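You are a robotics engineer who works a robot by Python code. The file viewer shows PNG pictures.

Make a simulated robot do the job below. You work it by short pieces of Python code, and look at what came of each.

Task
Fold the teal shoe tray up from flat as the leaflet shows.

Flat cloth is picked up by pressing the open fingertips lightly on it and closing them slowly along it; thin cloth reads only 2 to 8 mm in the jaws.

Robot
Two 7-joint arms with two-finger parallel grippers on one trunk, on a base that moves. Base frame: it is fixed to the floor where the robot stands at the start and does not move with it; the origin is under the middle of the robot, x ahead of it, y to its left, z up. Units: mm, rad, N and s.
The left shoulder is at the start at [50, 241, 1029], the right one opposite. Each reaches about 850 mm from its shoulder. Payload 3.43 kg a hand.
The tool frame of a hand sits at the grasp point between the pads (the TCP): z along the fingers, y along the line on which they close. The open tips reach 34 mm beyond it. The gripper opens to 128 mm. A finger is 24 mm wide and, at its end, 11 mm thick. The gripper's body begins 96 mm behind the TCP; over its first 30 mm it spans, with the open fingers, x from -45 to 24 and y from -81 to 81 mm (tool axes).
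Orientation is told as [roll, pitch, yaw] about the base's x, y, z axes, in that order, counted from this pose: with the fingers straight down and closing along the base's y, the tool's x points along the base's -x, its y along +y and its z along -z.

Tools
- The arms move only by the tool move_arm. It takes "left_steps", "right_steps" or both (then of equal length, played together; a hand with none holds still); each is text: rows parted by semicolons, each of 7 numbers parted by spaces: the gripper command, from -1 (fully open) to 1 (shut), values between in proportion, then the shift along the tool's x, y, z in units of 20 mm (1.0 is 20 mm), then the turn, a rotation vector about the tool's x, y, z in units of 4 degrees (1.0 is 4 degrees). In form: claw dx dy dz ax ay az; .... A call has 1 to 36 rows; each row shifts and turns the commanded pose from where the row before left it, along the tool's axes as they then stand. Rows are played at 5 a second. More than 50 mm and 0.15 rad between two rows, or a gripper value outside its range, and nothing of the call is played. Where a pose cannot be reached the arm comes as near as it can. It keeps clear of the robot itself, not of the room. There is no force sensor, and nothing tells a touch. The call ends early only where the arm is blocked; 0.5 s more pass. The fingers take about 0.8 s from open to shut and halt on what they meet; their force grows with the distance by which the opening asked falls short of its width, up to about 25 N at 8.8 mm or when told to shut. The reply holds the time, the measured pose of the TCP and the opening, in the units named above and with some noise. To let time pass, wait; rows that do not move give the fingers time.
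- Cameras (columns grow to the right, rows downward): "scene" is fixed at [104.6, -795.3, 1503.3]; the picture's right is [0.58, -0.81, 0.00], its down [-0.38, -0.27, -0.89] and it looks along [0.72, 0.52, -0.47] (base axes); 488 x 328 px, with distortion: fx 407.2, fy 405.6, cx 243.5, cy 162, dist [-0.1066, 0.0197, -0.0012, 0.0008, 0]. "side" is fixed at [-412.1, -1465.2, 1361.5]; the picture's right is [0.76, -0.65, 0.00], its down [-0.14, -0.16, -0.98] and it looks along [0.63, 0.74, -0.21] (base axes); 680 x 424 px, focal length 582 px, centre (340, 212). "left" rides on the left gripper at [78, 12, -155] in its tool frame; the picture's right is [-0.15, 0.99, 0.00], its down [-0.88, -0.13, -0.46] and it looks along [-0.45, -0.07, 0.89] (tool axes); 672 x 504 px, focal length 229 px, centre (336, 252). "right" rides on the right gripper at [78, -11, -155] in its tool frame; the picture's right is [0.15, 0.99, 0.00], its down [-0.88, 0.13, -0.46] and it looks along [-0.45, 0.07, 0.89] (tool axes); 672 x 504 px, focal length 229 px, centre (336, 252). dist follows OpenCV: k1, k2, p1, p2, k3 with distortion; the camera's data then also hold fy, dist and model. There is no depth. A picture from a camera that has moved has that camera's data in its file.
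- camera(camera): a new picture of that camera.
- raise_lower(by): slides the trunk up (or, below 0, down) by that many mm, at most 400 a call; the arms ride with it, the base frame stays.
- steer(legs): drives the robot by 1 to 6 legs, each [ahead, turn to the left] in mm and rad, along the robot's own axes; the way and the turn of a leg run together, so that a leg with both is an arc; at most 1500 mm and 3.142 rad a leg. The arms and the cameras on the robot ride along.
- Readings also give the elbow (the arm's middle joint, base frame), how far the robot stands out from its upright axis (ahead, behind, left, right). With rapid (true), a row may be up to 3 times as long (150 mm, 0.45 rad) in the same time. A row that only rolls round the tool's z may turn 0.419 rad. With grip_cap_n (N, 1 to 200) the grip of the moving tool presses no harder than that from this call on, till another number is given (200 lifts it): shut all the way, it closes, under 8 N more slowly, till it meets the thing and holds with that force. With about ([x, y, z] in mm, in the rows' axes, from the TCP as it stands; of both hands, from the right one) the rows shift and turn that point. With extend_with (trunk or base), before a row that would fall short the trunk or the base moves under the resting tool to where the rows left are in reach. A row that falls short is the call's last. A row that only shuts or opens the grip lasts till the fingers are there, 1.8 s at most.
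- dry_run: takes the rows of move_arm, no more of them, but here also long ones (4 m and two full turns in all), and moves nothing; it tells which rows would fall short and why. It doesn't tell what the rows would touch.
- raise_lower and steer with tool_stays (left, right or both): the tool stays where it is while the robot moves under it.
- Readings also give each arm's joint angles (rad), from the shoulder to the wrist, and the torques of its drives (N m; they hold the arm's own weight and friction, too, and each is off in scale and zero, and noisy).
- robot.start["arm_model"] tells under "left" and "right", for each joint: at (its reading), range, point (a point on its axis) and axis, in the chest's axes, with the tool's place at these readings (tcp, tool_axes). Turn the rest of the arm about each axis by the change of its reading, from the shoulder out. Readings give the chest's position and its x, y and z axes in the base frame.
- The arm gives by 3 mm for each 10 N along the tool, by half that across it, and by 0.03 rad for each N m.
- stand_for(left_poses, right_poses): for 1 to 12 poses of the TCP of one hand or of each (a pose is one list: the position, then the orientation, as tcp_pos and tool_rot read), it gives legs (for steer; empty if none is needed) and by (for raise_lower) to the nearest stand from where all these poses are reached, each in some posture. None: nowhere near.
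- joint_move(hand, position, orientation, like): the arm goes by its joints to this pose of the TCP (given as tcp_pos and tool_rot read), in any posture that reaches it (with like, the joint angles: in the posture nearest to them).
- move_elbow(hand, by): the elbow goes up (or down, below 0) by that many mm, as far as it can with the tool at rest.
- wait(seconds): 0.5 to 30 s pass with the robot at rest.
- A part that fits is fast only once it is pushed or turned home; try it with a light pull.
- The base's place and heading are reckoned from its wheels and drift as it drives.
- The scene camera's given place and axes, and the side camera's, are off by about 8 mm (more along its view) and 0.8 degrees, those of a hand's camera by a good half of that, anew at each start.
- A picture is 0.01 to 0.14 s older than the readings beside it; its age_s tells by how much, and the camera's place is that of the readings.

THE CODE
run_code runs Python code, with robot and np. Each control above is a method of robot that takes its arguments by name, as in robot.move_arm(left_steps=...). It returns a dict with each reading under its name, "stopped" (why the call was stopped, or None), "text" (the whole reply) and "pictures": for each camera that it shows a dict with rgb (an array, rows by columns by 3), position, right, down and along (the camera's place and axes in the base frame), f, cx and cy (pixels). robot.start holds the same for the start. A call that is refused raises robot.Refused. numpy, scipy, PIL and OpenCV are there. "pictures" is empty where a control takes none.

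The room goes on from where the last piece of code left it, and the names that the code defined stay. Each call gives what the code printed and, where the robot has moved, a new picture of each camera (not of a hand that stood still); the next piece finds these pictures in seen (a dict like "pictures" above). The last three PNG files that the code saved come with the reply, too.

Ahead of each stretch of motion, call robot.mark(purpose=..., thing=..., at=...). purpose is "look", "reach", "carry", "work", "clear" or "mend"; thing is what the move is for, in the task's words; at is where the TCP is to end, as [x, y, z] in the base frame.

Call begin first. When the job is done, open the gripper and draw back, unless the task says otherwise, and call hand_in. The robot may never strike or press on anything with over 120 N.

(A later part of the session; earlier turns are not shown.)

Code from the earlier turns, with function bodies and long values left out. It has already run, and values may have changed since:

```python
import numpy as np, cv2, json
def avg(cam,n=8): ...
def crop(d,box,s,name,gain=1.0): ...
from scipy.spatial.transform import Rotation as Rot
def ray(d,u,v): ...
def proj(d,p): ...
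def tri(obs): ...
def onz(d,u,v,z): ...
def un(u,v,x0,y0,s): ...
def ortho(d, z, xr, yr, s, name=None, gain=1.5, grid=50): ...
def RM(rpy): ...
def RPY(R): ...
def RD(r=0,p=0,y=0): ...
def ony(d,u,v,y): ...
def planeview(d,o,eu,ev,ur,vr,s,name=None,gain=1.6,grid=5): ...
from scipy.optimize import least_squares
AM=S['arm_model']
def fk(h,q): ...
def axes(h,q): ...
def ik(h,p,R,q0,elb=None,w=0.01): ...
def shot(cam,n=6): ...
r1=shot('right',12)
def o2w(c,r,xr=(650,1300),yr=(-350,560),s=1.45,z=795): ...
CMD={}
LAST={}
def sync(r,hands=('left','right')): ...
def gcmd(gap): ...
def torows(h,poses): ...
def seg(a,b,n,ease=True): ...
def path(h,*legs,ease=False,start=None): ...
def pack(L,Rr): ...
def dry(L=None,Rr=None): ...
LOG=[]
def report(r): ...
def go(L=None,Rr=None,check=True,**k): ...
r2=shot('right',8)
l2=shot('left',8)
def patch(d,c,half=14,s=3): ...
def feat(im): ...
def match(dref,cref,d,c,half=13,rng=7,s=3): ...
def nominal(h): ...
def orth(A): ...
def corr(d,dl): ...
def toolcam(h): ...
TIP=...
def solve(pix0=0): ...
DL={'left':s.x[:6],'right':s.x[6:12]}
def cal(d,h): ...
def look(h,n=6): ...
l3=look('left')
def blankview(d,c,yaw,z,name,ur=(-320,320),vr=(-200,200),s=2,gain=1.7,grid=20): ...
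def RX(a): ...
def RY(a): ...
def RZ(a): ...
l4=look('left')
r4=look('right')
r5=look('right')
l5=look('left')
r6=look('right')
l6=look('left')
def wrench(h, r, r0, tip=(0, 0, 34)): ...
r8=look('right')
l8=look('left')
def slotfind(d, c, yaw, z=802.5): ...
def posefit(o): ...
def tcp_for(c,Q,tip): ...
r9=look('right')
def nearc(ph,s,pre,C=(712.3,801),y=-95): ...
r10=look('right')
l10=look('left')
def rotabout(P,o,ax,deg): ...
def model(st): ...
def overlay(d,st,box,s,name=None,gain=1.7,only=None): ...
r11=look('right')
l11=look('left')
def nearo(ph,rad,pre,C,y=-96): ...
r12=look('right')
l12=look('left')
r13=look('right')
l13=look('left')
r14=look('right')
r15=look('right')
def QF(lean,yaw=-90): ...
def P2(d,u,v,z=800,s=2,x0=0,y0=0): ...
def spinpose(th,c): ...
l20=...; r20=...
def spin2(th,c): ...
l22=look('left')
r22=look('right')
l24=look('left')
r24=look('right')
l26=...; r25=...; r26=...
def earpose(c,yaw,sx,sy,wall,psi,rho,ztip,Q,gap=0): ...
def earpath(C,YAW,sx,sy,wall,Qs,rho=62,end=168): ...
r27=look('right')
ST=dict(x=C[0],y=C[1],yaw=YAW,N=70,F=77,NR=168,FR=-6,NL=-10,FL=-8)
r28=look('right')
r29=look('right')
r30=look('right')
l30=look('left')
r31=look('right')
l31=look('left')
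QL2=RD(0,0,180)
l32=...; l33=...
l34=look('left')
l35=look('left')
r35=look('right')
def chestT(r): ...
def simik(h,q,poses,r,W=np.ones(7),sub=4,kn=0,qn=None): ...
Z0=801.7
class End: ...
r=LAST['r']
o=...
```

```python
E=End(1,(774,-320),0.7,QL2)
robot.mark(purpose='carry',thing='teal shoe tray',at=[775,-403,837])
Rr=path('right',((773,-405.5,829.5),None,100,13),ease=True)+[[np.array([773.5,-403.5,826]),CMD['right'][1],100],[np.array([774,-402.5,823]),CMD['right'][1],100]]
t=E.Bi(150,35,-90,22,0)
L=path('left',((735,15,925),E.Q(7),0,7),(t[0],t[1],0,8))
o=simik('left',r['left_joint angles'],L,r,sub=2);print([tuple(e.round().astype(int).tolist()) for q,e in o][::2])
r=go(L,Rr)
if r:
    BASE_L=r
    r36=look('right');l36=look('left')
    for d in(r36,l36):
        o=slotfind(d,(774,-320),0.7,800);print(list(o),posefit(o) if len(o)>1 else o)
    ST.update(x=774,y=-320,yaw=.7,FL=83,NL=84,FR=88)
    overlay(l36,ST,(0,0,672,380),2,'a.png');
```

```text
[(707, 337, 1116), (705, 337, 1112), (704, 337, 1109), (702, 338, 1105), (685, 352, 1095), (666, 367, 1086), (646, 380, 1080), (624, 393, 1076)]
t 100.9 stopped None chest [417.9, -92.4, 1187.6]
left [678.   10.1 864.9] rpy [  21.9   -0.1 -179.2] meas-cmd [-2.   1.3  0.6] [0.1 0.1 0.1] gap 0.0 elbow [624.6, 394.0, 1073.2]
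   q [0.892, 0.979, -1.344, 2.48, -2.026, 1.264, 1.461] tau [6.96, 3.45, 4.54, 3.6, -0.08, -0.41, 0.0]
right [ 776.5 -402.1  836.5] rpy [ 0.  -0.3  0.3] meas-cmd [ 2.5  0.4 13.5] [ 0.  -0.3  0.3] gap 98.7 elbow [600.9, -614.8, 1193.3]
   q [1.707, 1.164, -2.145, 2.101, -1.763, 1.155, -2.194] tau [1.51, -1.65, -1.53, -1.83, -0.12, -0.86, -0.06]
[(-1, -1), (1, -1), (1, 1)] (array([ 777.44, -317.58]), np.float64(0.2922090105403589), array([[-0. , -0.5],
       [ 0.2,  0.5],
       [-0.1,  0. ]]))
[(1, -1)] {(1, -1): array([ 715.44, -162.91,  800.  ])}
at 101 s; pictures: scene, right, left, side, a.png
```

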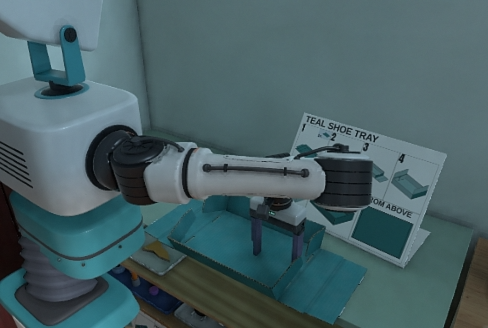

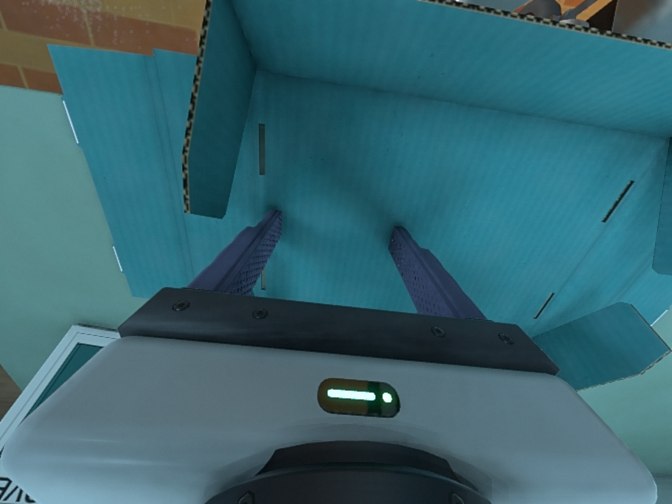

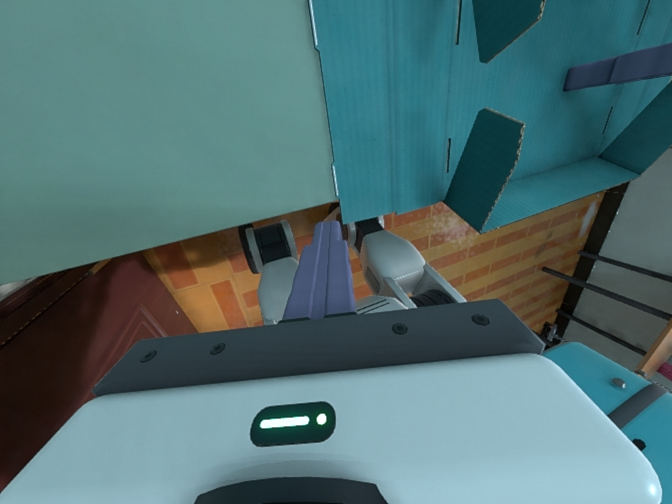

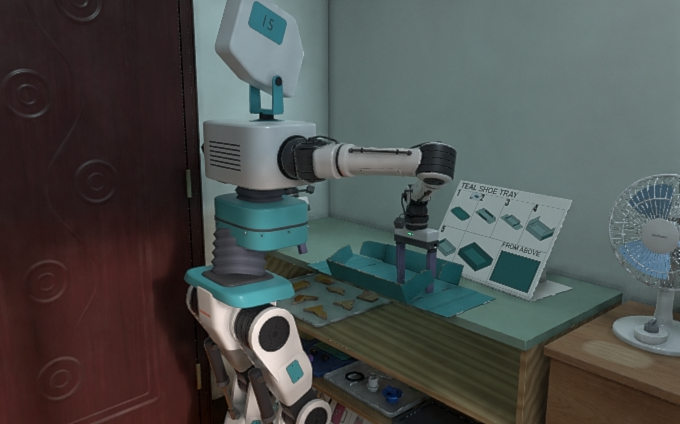

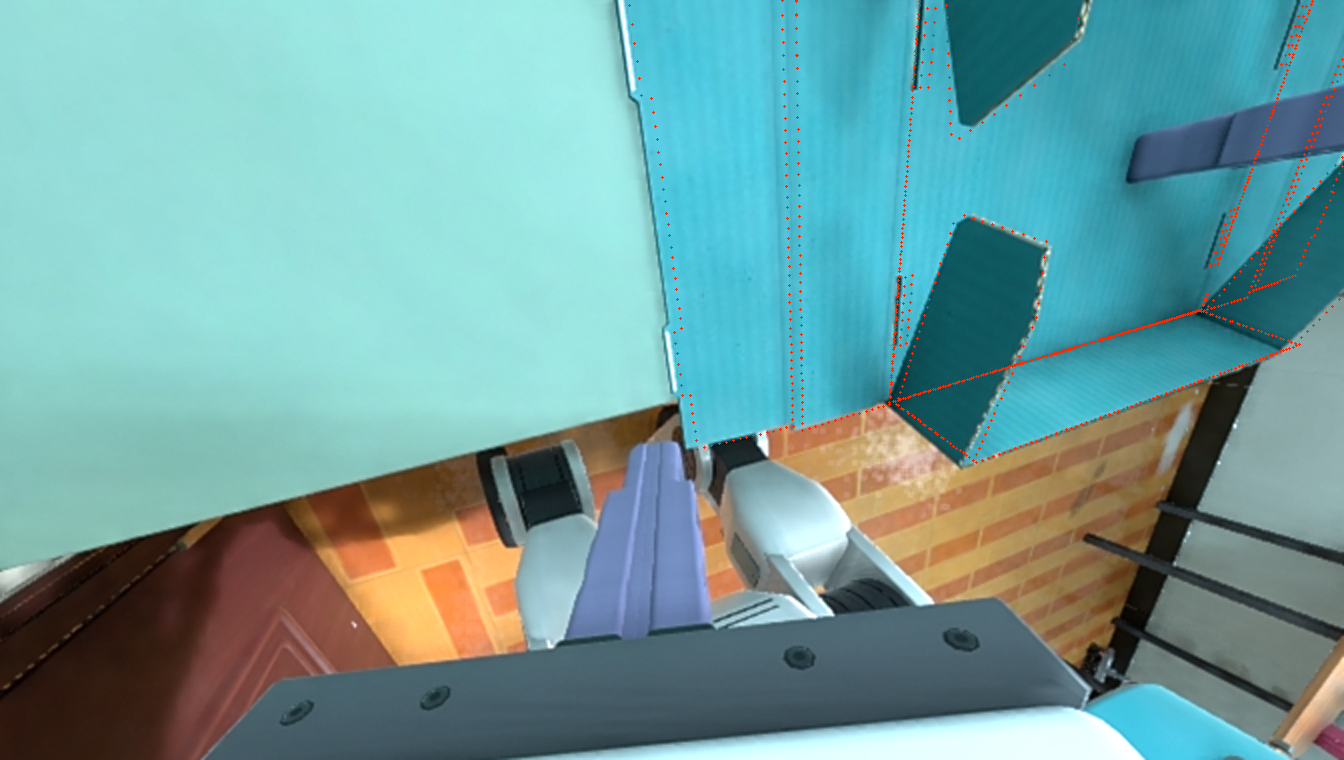

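```python
STATES=[((1027.5,135.2,4.6),[('l',cal(l2,'left')),('r',cal(r2,'right')),('r',cal(r1,'right')),('l',l3)]),
((833,38,.7),[('l',l4),('r',r4),('r',r5),('l',l5)]),((830,38,0),[('l',l6),('r',r6)]),((827,38,-1.9),[('l',l8),('r',r8),('r',r9)]),
((830,37,-.8),[('l',l10),('r',r10)]),((833,37,.1),[('l',l11),('r',r11),('l',l12),('r',r12),('l',l13),('r',r13),('r',r14),('r',r15)]),
((842,56,5.5),[('l',l20),('r',r20)]),((821,39,0),[('l',l22),('r',r22)]),((818,40,.5),[('l',l24),('r',r24),('r',r25),('l',l26),('r',r26),('r',r27),('r',r28),('r',r29)]),
((818.5,39.5,.5),[('l',l30),('r',r30)]),((816,-97.5,.6),[('l',l31),('r',r31),('l',l32),('l',l33),('l',l34),('l',l35),('r',r35)]),((776,-317,.4),[('l',l36),('r',r36)])]
OB=[];VW=[]
for i,(s0,vs) in enumerate(STATES):
    for h,d in vs:
        o=slotfind(d,s0[:2],s0[2],800)
        if o:
            VW.append((i,h,d))
            for k,p in o.items(): OB.append((len(VW)-1,k,proj(d,p)[0]))
print(len(VW),len(OB))
nS=len(STATES);nV=len(VW)
def res2(x):
    dl={'l':x[:6],'r':x[6:12]};w,zc,sa,sb,zt=x[12:17];S_=x[17:17+3*nS].reshape(-1,3);vs=x[17+3*nS:].reshape(-1,6);out=[]
    cams=[corr(corr(d,dl[h]),vs[j]) for j,(i,h,d) in enumerate(VW)]
    for j,(a,b),uv in OB:
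        s=S_[VW[j][0]];p=np.array([s[0],s[1],zc])+RZ(s[2])@np.array([b*sb,a*sa,0])
        out+=list((proj(cams[j],p)[0]-uv)/0.6)
    for h,H in(('l','left'),('r','right')):
        c=corr(cal(toolcam(H),H),dl[h])
        out+=list(((proj(c,[(w,-63.9,zt),(-w,-63.9,zt),(w,63.9,zt),(-w,63.9,zt)])-np.array(TIP[H]))/0.5).ravel())
        out+=list((dl[h][:3]+DL[H][:3])/4)+list((dl[h][3:]+DL[H][3:])/0.5)
    out+=[(zt-34)/1.]
    out+=list((vs/np.array([.6,.6,.6,.1,.1,.1])).ravel())
    return np.array(out)
x0=np.concatenate([np.zeros(12),[11.2,800,150.5,58,34],np.ravel([s for s,_ in STATES]),np.zeros(6*nV)])
s2=least_squares(res2,x0,loss='soft_l1',max_nfev=12)
print(s2.cost,s2.x[:6],s2.x[6:12],s2.x[12:17]);print(s2.x[17:17+3*nS].reshape(-1,3));print(np.abs(s2.x[17+3*nS:].reshape(-1,6)).mean(0))
```

```text
40 84
53.65344214880949 [-0.16  0.09 -1.09  0.19  0.19 -0.16] [ 0.24 -1.02 -0.87 -0.16  0.08 -0.29] [ 11.44 799.56 151.55  57.96  34.58]
[[1027.68  136.49    4.74]
 [ 833.46   38.23    1.03]
 [ 830.43   38.01    0.35]
 [ 826.32   37.77   -1.63]
 [ 829.97   37.62   -0.52]
 [ 833.16   37.65    0.48]
 [ 841.02   56.76    5.33]
 [ 820.9    39.82    0.17]
 [ 818.26   39.85    1.05]
 [ 818.44   39.09    1.  ]
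 [ 816.5   -96.68    0.79]
 [ 776.16 -316.83    0.54]]
[0.22 0.2  0.15 0.03 0.04 0.02]
at 101 s; pictures: none, as the robot has not moved
```

```python
DL2={'left':s2.x[:6].copy(),'right':s2.x[6:12].copy()}
def look(h,n=6): return corr(cal(shot(h,n),h),DL2[h])
ZC=799.6
l36=look('left');r36=look('right')
C=(776.2,-316.8);YAW=0.54
blankview(l36,C,YAW,ZC,'a.png',ur=(-330,-130),vr=(20,130),s=6,grid=10);
print('table edge',P2(l36,676,404,796.6),P2(l36,300,497,796.6))
E=End(1,C,YAW,QL2)
print(E.loc(P2(l36,676,404,796.6)),E.loc(LAST['r']['left_tcp_pos']))
```

```text
table edge [693.49 -27.33 796.6 ] [692.29 140.74 796.6 ]
[132.74  -5.1  -79.98] [170.31  63.2  -95.11]
at 101 s; pictures: a.png
```

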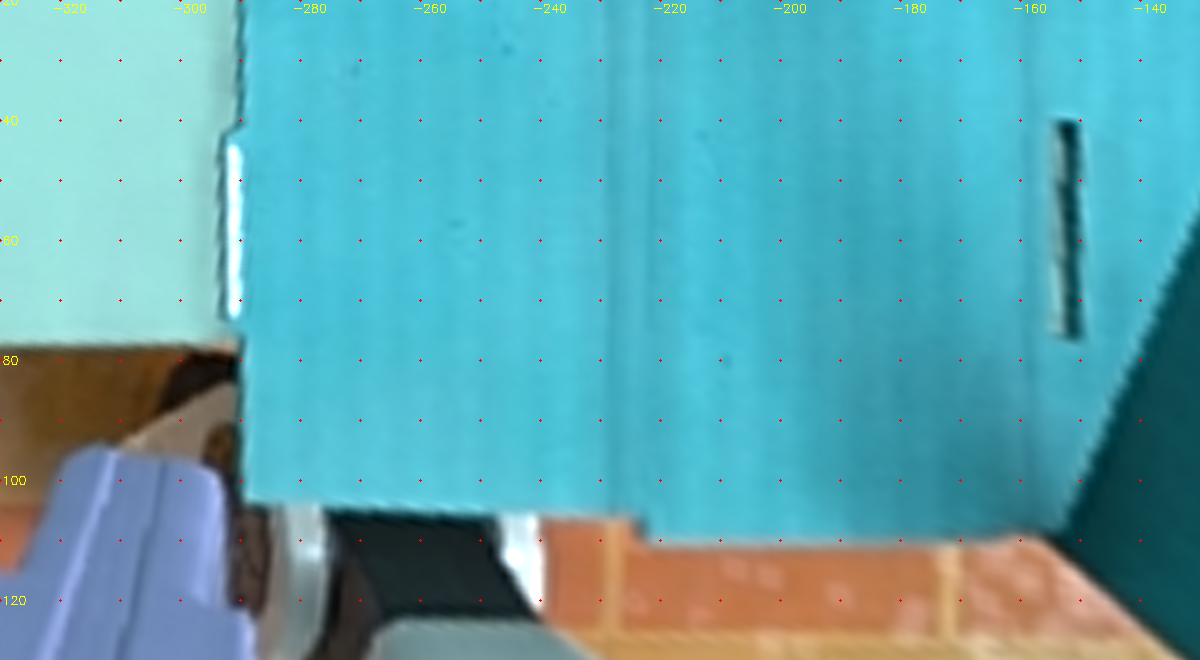

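```python
E=End(1,(776.2,-315.5),YAW,QL2);E.off=np.array([-1.7,1.3,1])
lam=22;X=-96
L=[E.Bi(141,12,X,lam,0),E.ramp(0,18,-5,X,lam,0),E.ramp(0,25,-3,X,lam,0)]+[E.ramp(a,s_,pre,X,lam,0) for a,s_,pre in((0,25,1.5),(3,24.5,3),(9,23.5,3.5),(17,22,3),(26,20.5,3),(35,19,2.5),(44,18,2),(50,17,2))]
o=simik('left',LAST['r']['left_joint angles'],L,LAST['r'],sub=2);print(max(e[1] for q,e in o),max(q[3] for q,e in o))
robot.mark(purpose='work',thing='left end wall of the teal shoe tray',at=list(L[-1][0]))
r=go(L)
print(wrench('left',r,BASE_L,(0,10,20)))
l37=look('left');r37=look('right')
ST.update(x=C[0],y=C[1]+.7,yaw=YAW,L1=46,L2=3,L3=3)
overlay(l37,ST,(0,0,672,380),2,'a.png');
s37=shot('scene',8);crop(s37,(150,160,380,328),5,'b.png',2)
```

```text
387.0643235662146 2.447445448988337
t 103.5 stopped None chest [418.0, -92.4, 1187.8]
left [676.8 -58.8 913.7] rpy [  21.8   -0.1 -179.2] meas-cmd [-2.7  2.5  1.8] [0.2 0.1 0.2] gap 0.0 elbow [696.7, 319.5, 1058.7]
   q [1.019, 0.648, -1.299, 2.45, -1.967, 1.471, 1.716] tau [8.99, 0.94, 5.38, 2.38, -0.41, -0.74, 0.04]
right [ 776.5 -402.   836.5] rpy [ 0.  -0.3  0.3] meas-cmd [ 2.5  0.5 13.5] [ 0.  -0.3  0.3] gap 98.7 elbow [600.9, -614.8, 1193.3]
   q [1.707, 1.164, -2.145, 2.101, -1.763, 1.155, -2.194] tau [1.24, -0.81, -0.83, -1.38, -0.16, -1.1, -0.05]
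[-1.5   1.62 -0.57]
at 104 s; pictures: scene, left, side, a.png, b.png
```

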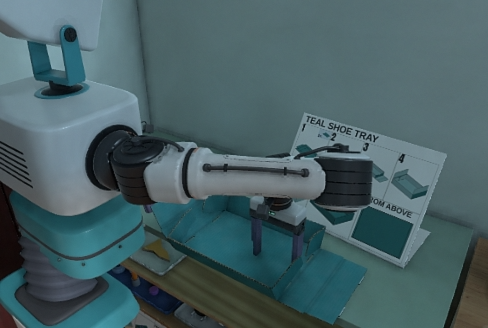

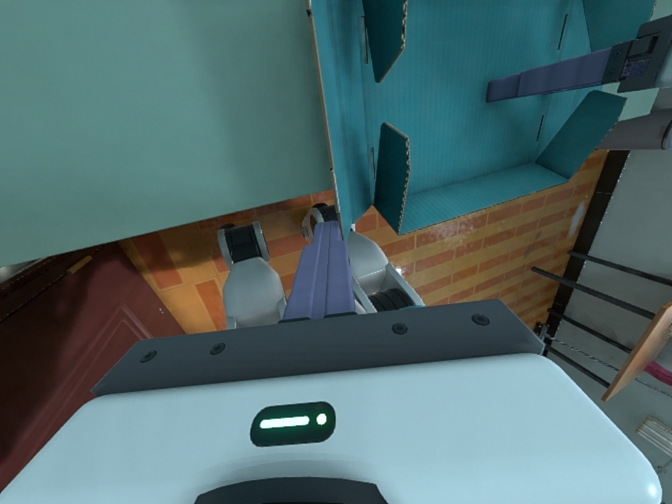

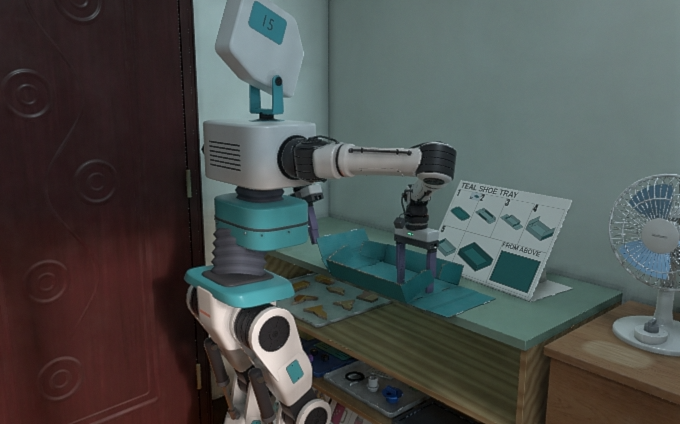

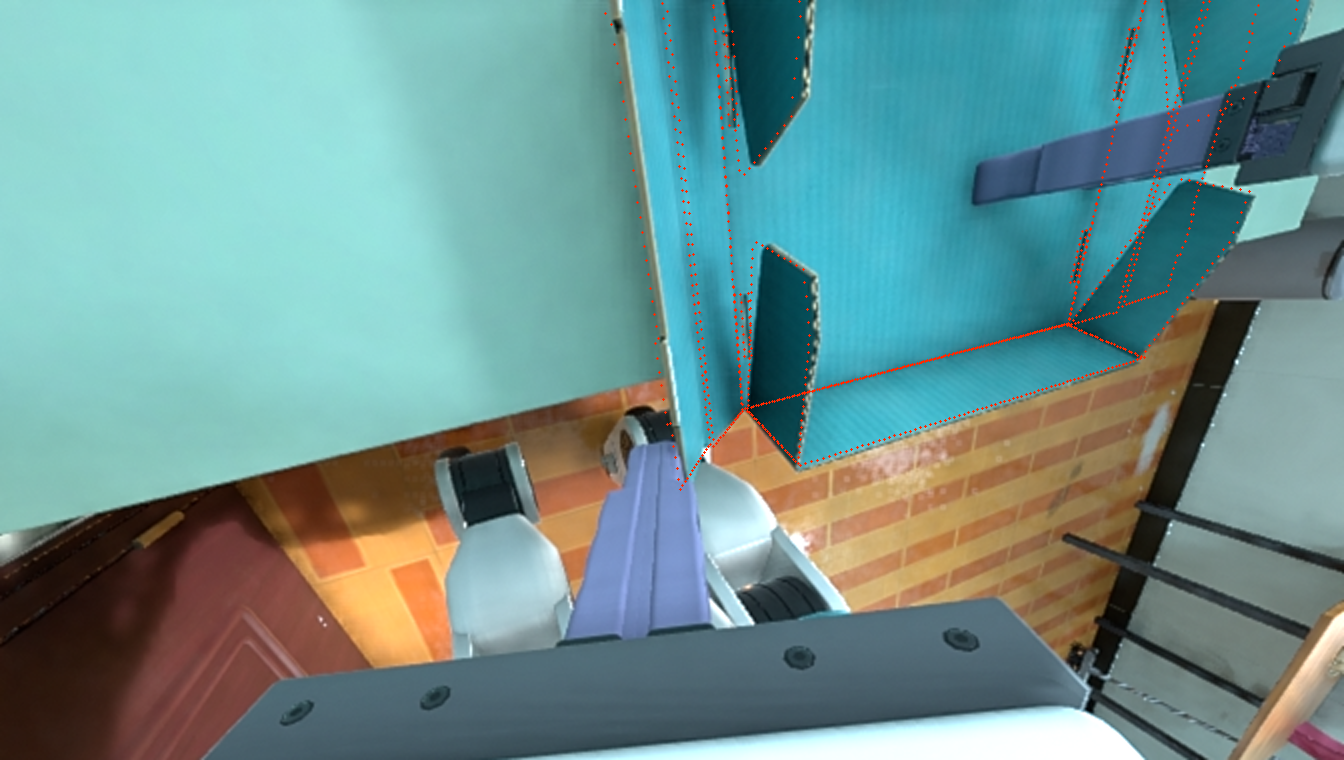

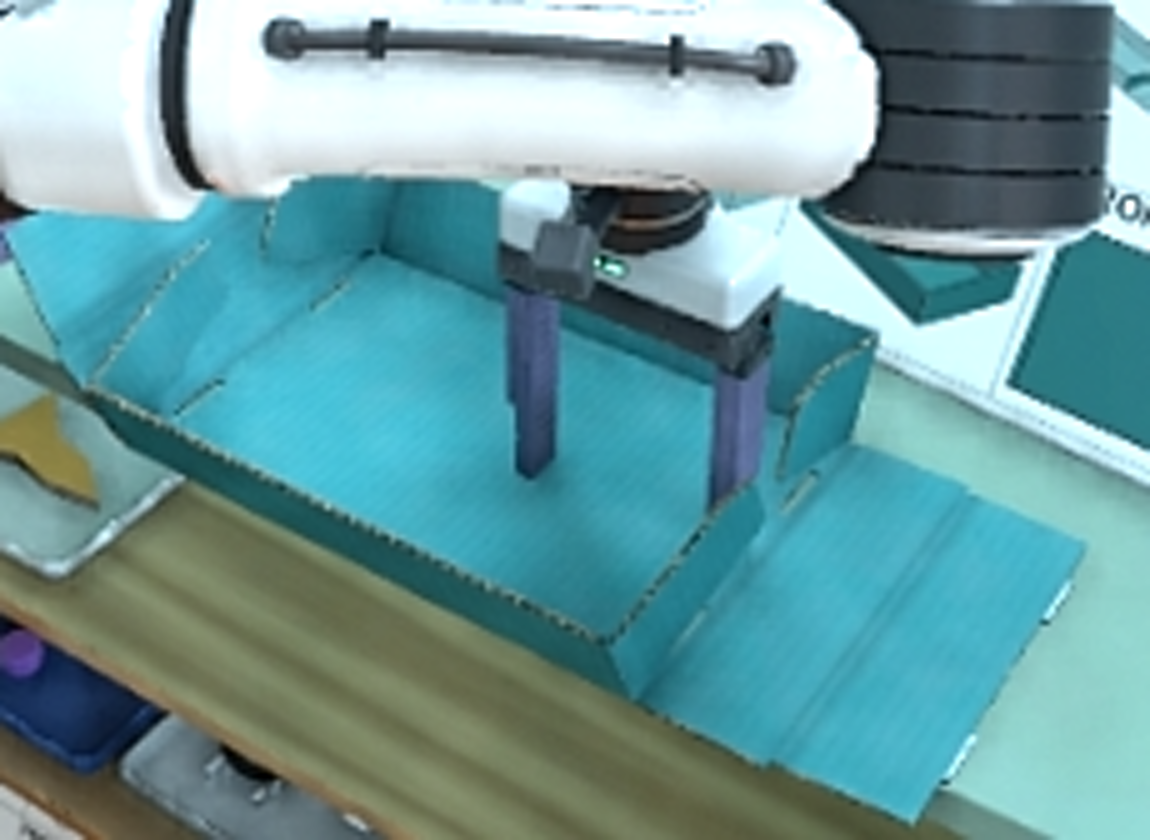

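```python
def onflap(al,rad,pre):
    a=np.radians(al);return rad*np.array([np.cos(a),np.sin(a)])+(1.5-pre)*np.array([np.sin(a),-np.cos(a)])
def oninner(be,r_,pre,al=90):
    a=np.radians(al);b=np.radians(be);g=(a+b)/2
    return 63.5*np.array([np.cos(a),np.sin(a)])+6.5*np.array([np.cos(g),np.sin(g)])+r_*np.array([np.cos(b),np.sin(b)])+(1.5-pre)*np.array([np.sin(b),-np.cos(b)])
L=[E.ramp(58,16,1.5,X,lam,0),E.ramp(66,16,1.5,X,lam,0)]
for al,x,g in((73,-84,8),(79,-62,26),(85,-36,46),(90,-14,62)): L.append(E.Bi(*onflap(al,115,1),x,lam,g))
for be,x in((102,-5),(114,-5),(126,-5)): L.append(E.Bi(*oninner(be,45,2),x,lam,66))
robot.mark(purpose='work',thing='left end wall of the teal shoe tray',at=list(L[-1][0]))
r=go(L)
print(wrench('left',r,BASE_L,(0,44,34)))
l38=look('left');r38=look('right')
ST.update(L1=92,L2=15,L3=15,NL=92,FL=92)
overlay(l38,ST,(150,0,672,380),2.5,'a.png');
s38=shot('scene',8);crop(s38,(150,160,380,328),5,'b.png',2)
d38=shot('side',8);crop(d38,(290,190,500,330),6,'c.png',2)
```

```text
t 105.8 stopped None chest [417.8, -92.2, 1187.8]
left [ 768.4 -133.4  924.8] rpy [  22.2    0.2 -179.2] meas-cmd [-2.8  1.7  3.1] [-0.2 -0.2  0.3] gap 66.2 elbow [740.4, 243.6, 1065.3]
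   q [1.119, 0.386, -1.264, 2.026, -1.895, 1.47, 1.552] tau [10.24, -0.77, 4.85, 1.81, -0.36, -0.26, 0.1]
right [ 776.6 -402.   836.5] rpy [ 0.  -0.3  0.3] meas-cmd [ 2.6  0.5 13.5] [ 0.  -0.3  0.3] gap 98.8 elbow [600.9, -614.8, 1193.3]
   q [1.707, 1.164, -2.145, 2.1, -1.763, 1.155, -2.194] tau [1.41, -1.15, -1.38, -1.23, -0.12, -1.02, -0.05]
[-1.31 -0.09 -0.18]
at 106 s; pictures: scene, left, side, a.png, b.png, c.png
```

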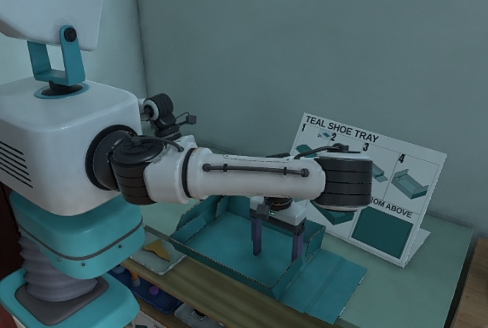

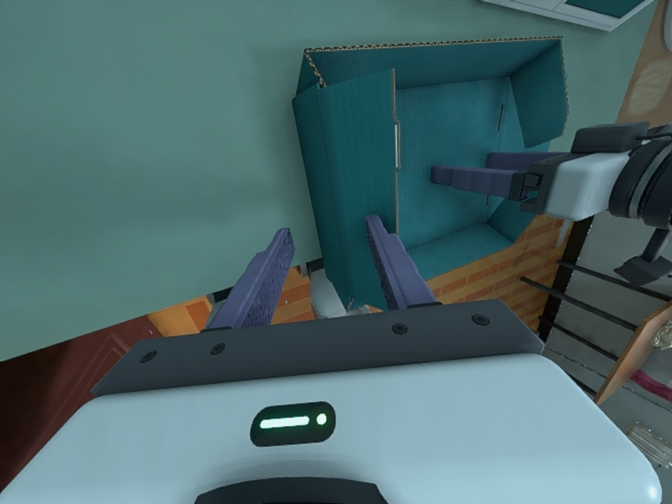

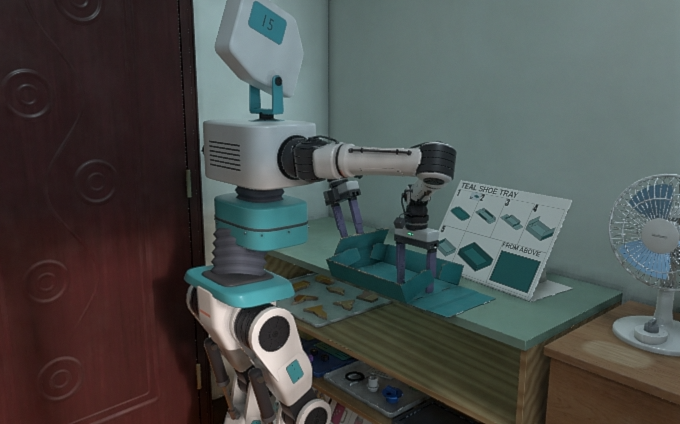

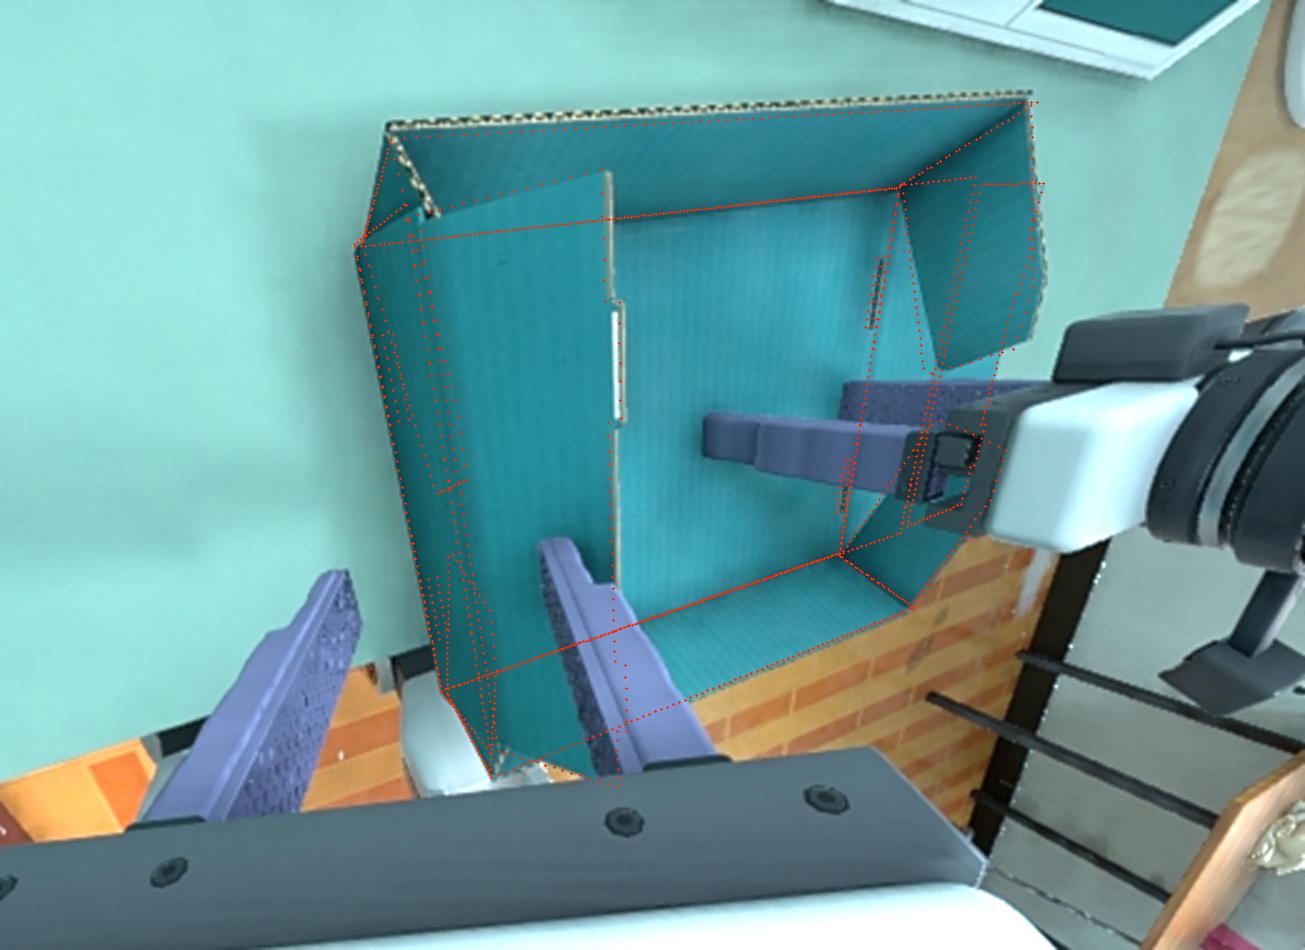

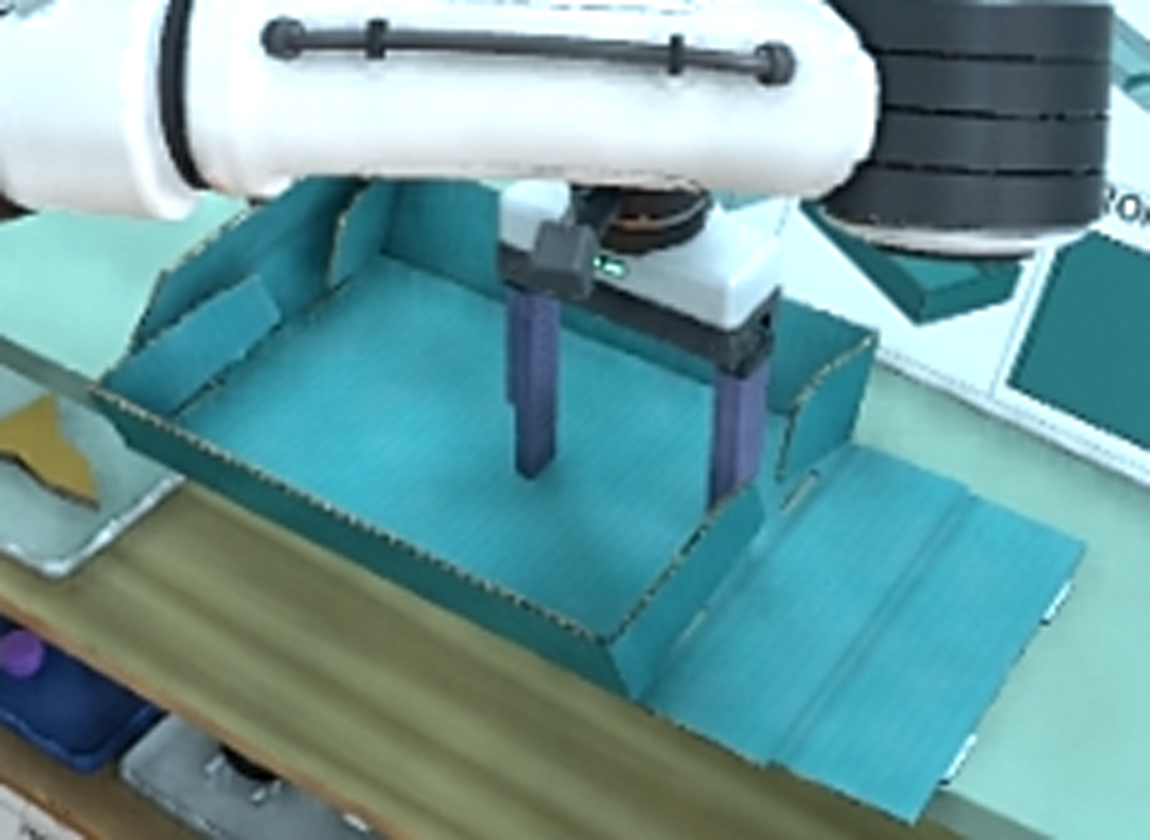

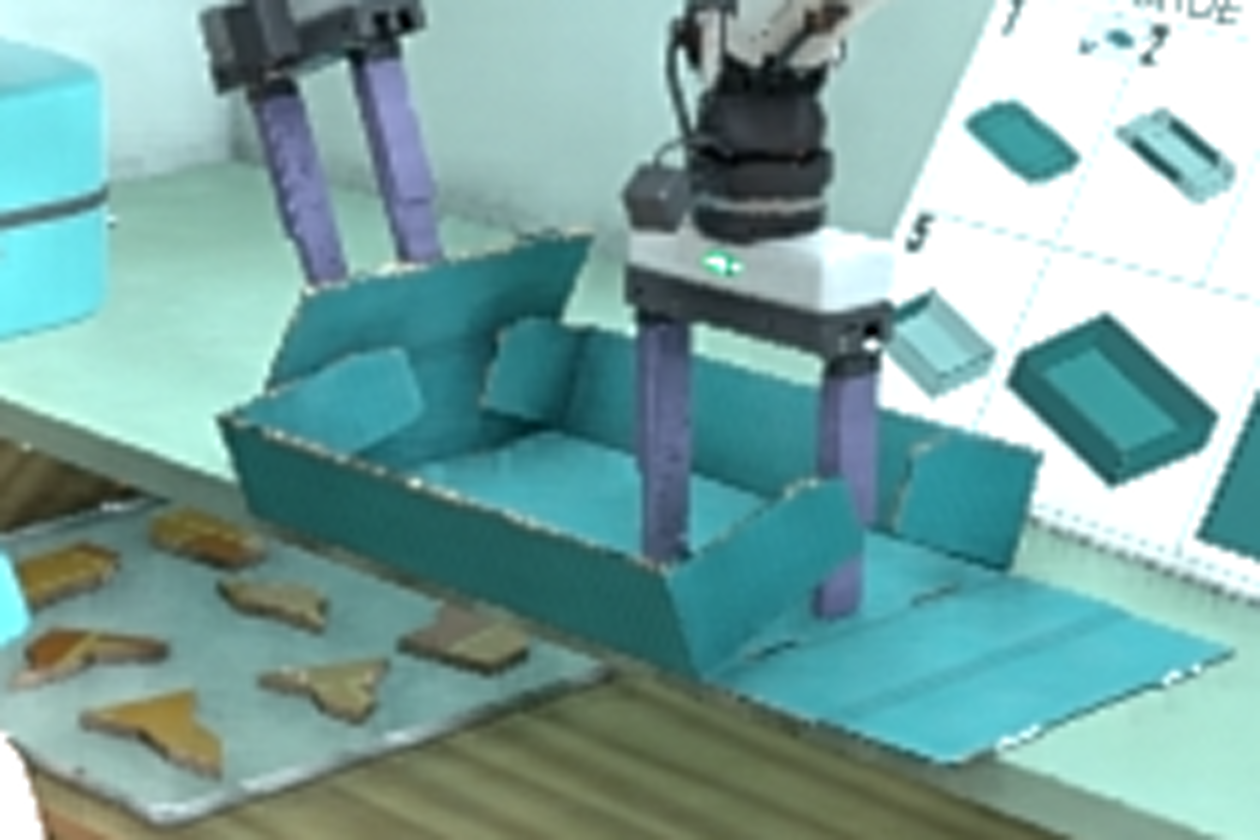

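```python
def U(pts,x0,y0,s): return [(k,i,un(u,v,x0,y0,s)) for k,i,u,v in pts]
oS=U([('N',2,220,419),('N',1,668,574),('N',0,696,678),('N',3,252,518),('F',1,1042,454),('F',0,1006,570),('R3',2,1234,653),('R3',11,948,762),('L3',11,303,293),('L3',2,595,234),('NL',3,405,349),('NL',4,352,353),('FL',3,497,340),('FL',4,527,318),('NR',3,848,483),('NR',4,800,482),('FR',3,912,452)],290,190,6)
oC=U([('N',2,92,388),('N',1,603,641),('N',0,635,700),('F',1,877,332),('F',0,852,441),('F',3,382,253),('R3',2,1086,543),('R3',11,915,823),('NL',3,260,274),('NR',3,753,485),('FR',3,792,415)],150,160,5)
oL=U([('F',2,389,127),('F',1,1029,97),('L3',2,610,172),('N',1,911,606),('floor',0,842,555),('floor',1,902,187),('floor',2,355,250),('FR',3,1031,338),('L1',2,420,209)],150,0,2.5)
keys=['N','F','NL','FL','NR','FR','L1','L2','L3']
def rs(x):
    st=dict(ST,**dict(zip(keys,x[12:])));M=model(st);out=[]
    for d,o,w in((corr(d38,x[:6]),oS,.5),(corr(s38,x[6:12]),oC,.5),(l38,oL,1.2)):
        for k,i,uv in o: out+=list((proj(d,M[k][i])[0]-uv)/w)
    return np.r_[out,x[:3]/15,x[3:6]/1,x[6:9]/15,x[9:12]/1,(st['L2']-st['L3'])/10]
f=least_squares(rs,np.r_[np.zeros(12),[70,73,105,105,82,88,92,15,15]],loss='soft_l1')
print(f.cost,f.x[:12],dict(zip(keys,f.x[12:].round(1).tolist())))
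DS,DC=f.x[:6].copy(),f.x[6:12].copy();ST.update(dict(zip(keys,f.x[12:])))
def lookS(): return corr(shot('side',8),DS)
def lookC(): return corr(shot('scene',8),DC)
overlay(corr(d38,DS),ST,(310,200,460,310),9,'a.png',2);
print([E.loc(p+np.array([0,0,2.1])) for p in model(ST)['NL']],[E.loc(p+np.array([0,0,2.1])) for p in model(ST)['FL']])
```

```text
32.281518232724935 [  0.39   6.84 -14.43   0.31   0.07  -0.06   6.59  -2.27  -8.04  -0.61  -0.77   0.69] {'N': 67.9, 'F': 70.0, 'NL': 106.8, 'FL': 108.5, 'NR': 82.0, 'FR': 88.1, 'L1': 96.7, 'L2': 10.2, 'L3': 10.6}
[array([  -3.1 ,    2.78, -110.14]), array([-31.68,  38.5 , -22.34]), array([-32.83,  43.64, -20.3 ]), array([-32.83,  79.77, -34.99]), array([-25.33,  79.65, -61.82]), array([  -3.1 ,   56.04, -131.8 ])] [array([ -3.1 ,   2.82, 110.02]), array([-34.46,  34.89,  21.76]), array([-35.73,  39.95,  19.56]), array([-35.73,  76.6 ,  32.89]), array([-27.49,  77.58,  59.48]), array([ -3.1 ,  56.86, 129.66])]
at 106 s; pictures: a.png
```

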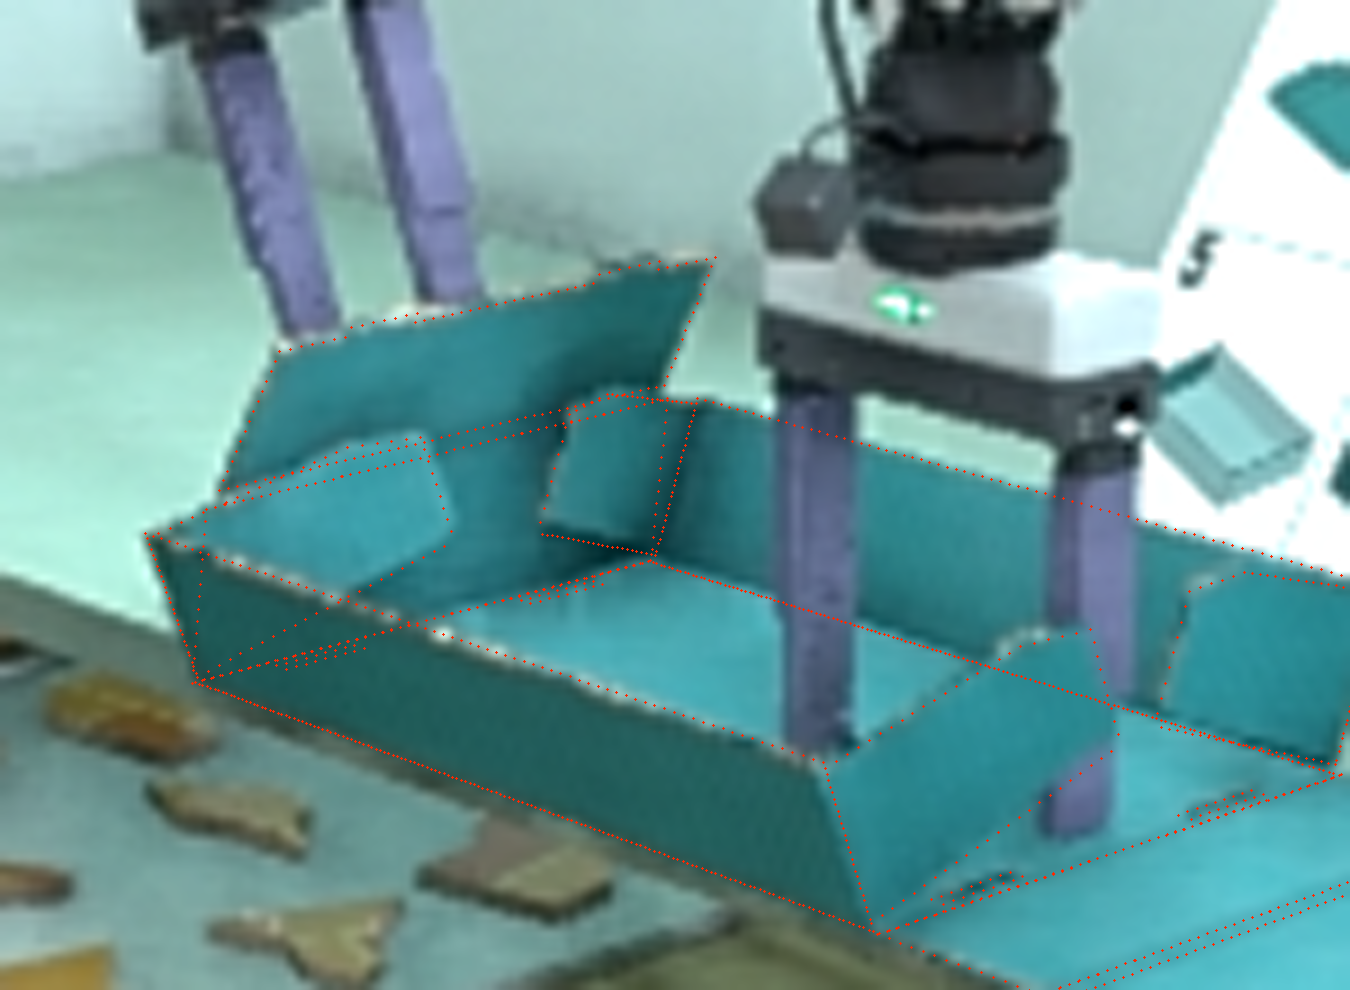

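```python
L=[E.Bi(*oninner(135,42,2.5,95),-5,lam,66),E.Bi(*oninner(147,43,3,93.5),-5,lam,62),E.Pi(*oninner(159,33,3.5,92),-5,lam,57),E.Pi(*oninner(170,34,4,90.5),-5,lam,53),E.Pi(*oninner(180,35,4,90),-5,lam,52)]
print([E.loc(p[0]+p[1]@np.array([0,p[2]/2,34])+E.off).round(1) for p in [CMD['left']]+L])
robot.mark(purpose='work',thing='left inner wall of the teal shoe tray',at=list(L[-1][0]))
r=go(L)
print(wrench('left',r,BASE_L,(0,30,34)))
def tips(h,E,r):
    R=RM(r[h+'_tool_rot']);g=r[h+'_finger_gap'];p=np.array(r[h+'_tcp_pos'])
    print('Pi',E.loc(p+R@np.array([0,g/2,34])).round(1),'O',E.loc(p+R@np.array([0,-g/2,34])).round(1))
tips('left',E,r)
l39=look('left');r39=look('right');d39=lookS();s39=lookC()
ST.update(L1=92,L2=45,L3=40,N=84,F=84,NL=105,FL=105)
overlay(l39,ST,(200,20,560,340),3,'a.png');overlay(d39,None,(310,200,460,310),9,'b.png',2.2);overlay(s39,None,(160,180,280,270),10,'c.png',2.2);
```

```text
[array([-19.1, 101.9,  -5. ]), array([-29. ,  94.2,  -5. ]), array([-34.3,  87.2,  -5. ]), array([-37.5,  78.7,  -5. ]), array([-38.7,  71.9,  -5. ]), array([-39.6,  65.6,  -5. ])]
t 107.2 stopped None chest [417.4, -90.6, 1186.5]
left [ 769.6 -162.9  897.5] rpy [  23.4    0.6 -179.5] meas-cmd [-1.8 -0.8  9.4] [-1.4 -0.6 -0.1] gap 53.7 elbow [740.8, 223.2, 1047.9]
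   q [1.073, 0.316, -1.318, 1.946, -1.981, 1.401, 1.538] tau [7.82, 1.73, 1.41, -0.03, -0.58, 1.46, -0.02]
right [ 776.5 -402.   836.5] rpy [-0.1 -0.3  0.1] meas-cmd [ 2.5  0.5 13.5] [-0.1 -0.3  0.1] gap 98.8 elbow [600.9, -614.4, 1195.2]
   q [1.705, 1.164, -2.145, 2.1, -1.763, 1.154, -2.194] tau [1.64, -1.17, -1.38, -0.93, -0.01, -0.79, 0.0]
[-1.84 -2.56  8.27]
Pi [-43.   75.3  -5. ] O [ 6.3 53.9 -4.7]
at 107 s; pictures: scene, left, side, a.png, b.png, c.png
```

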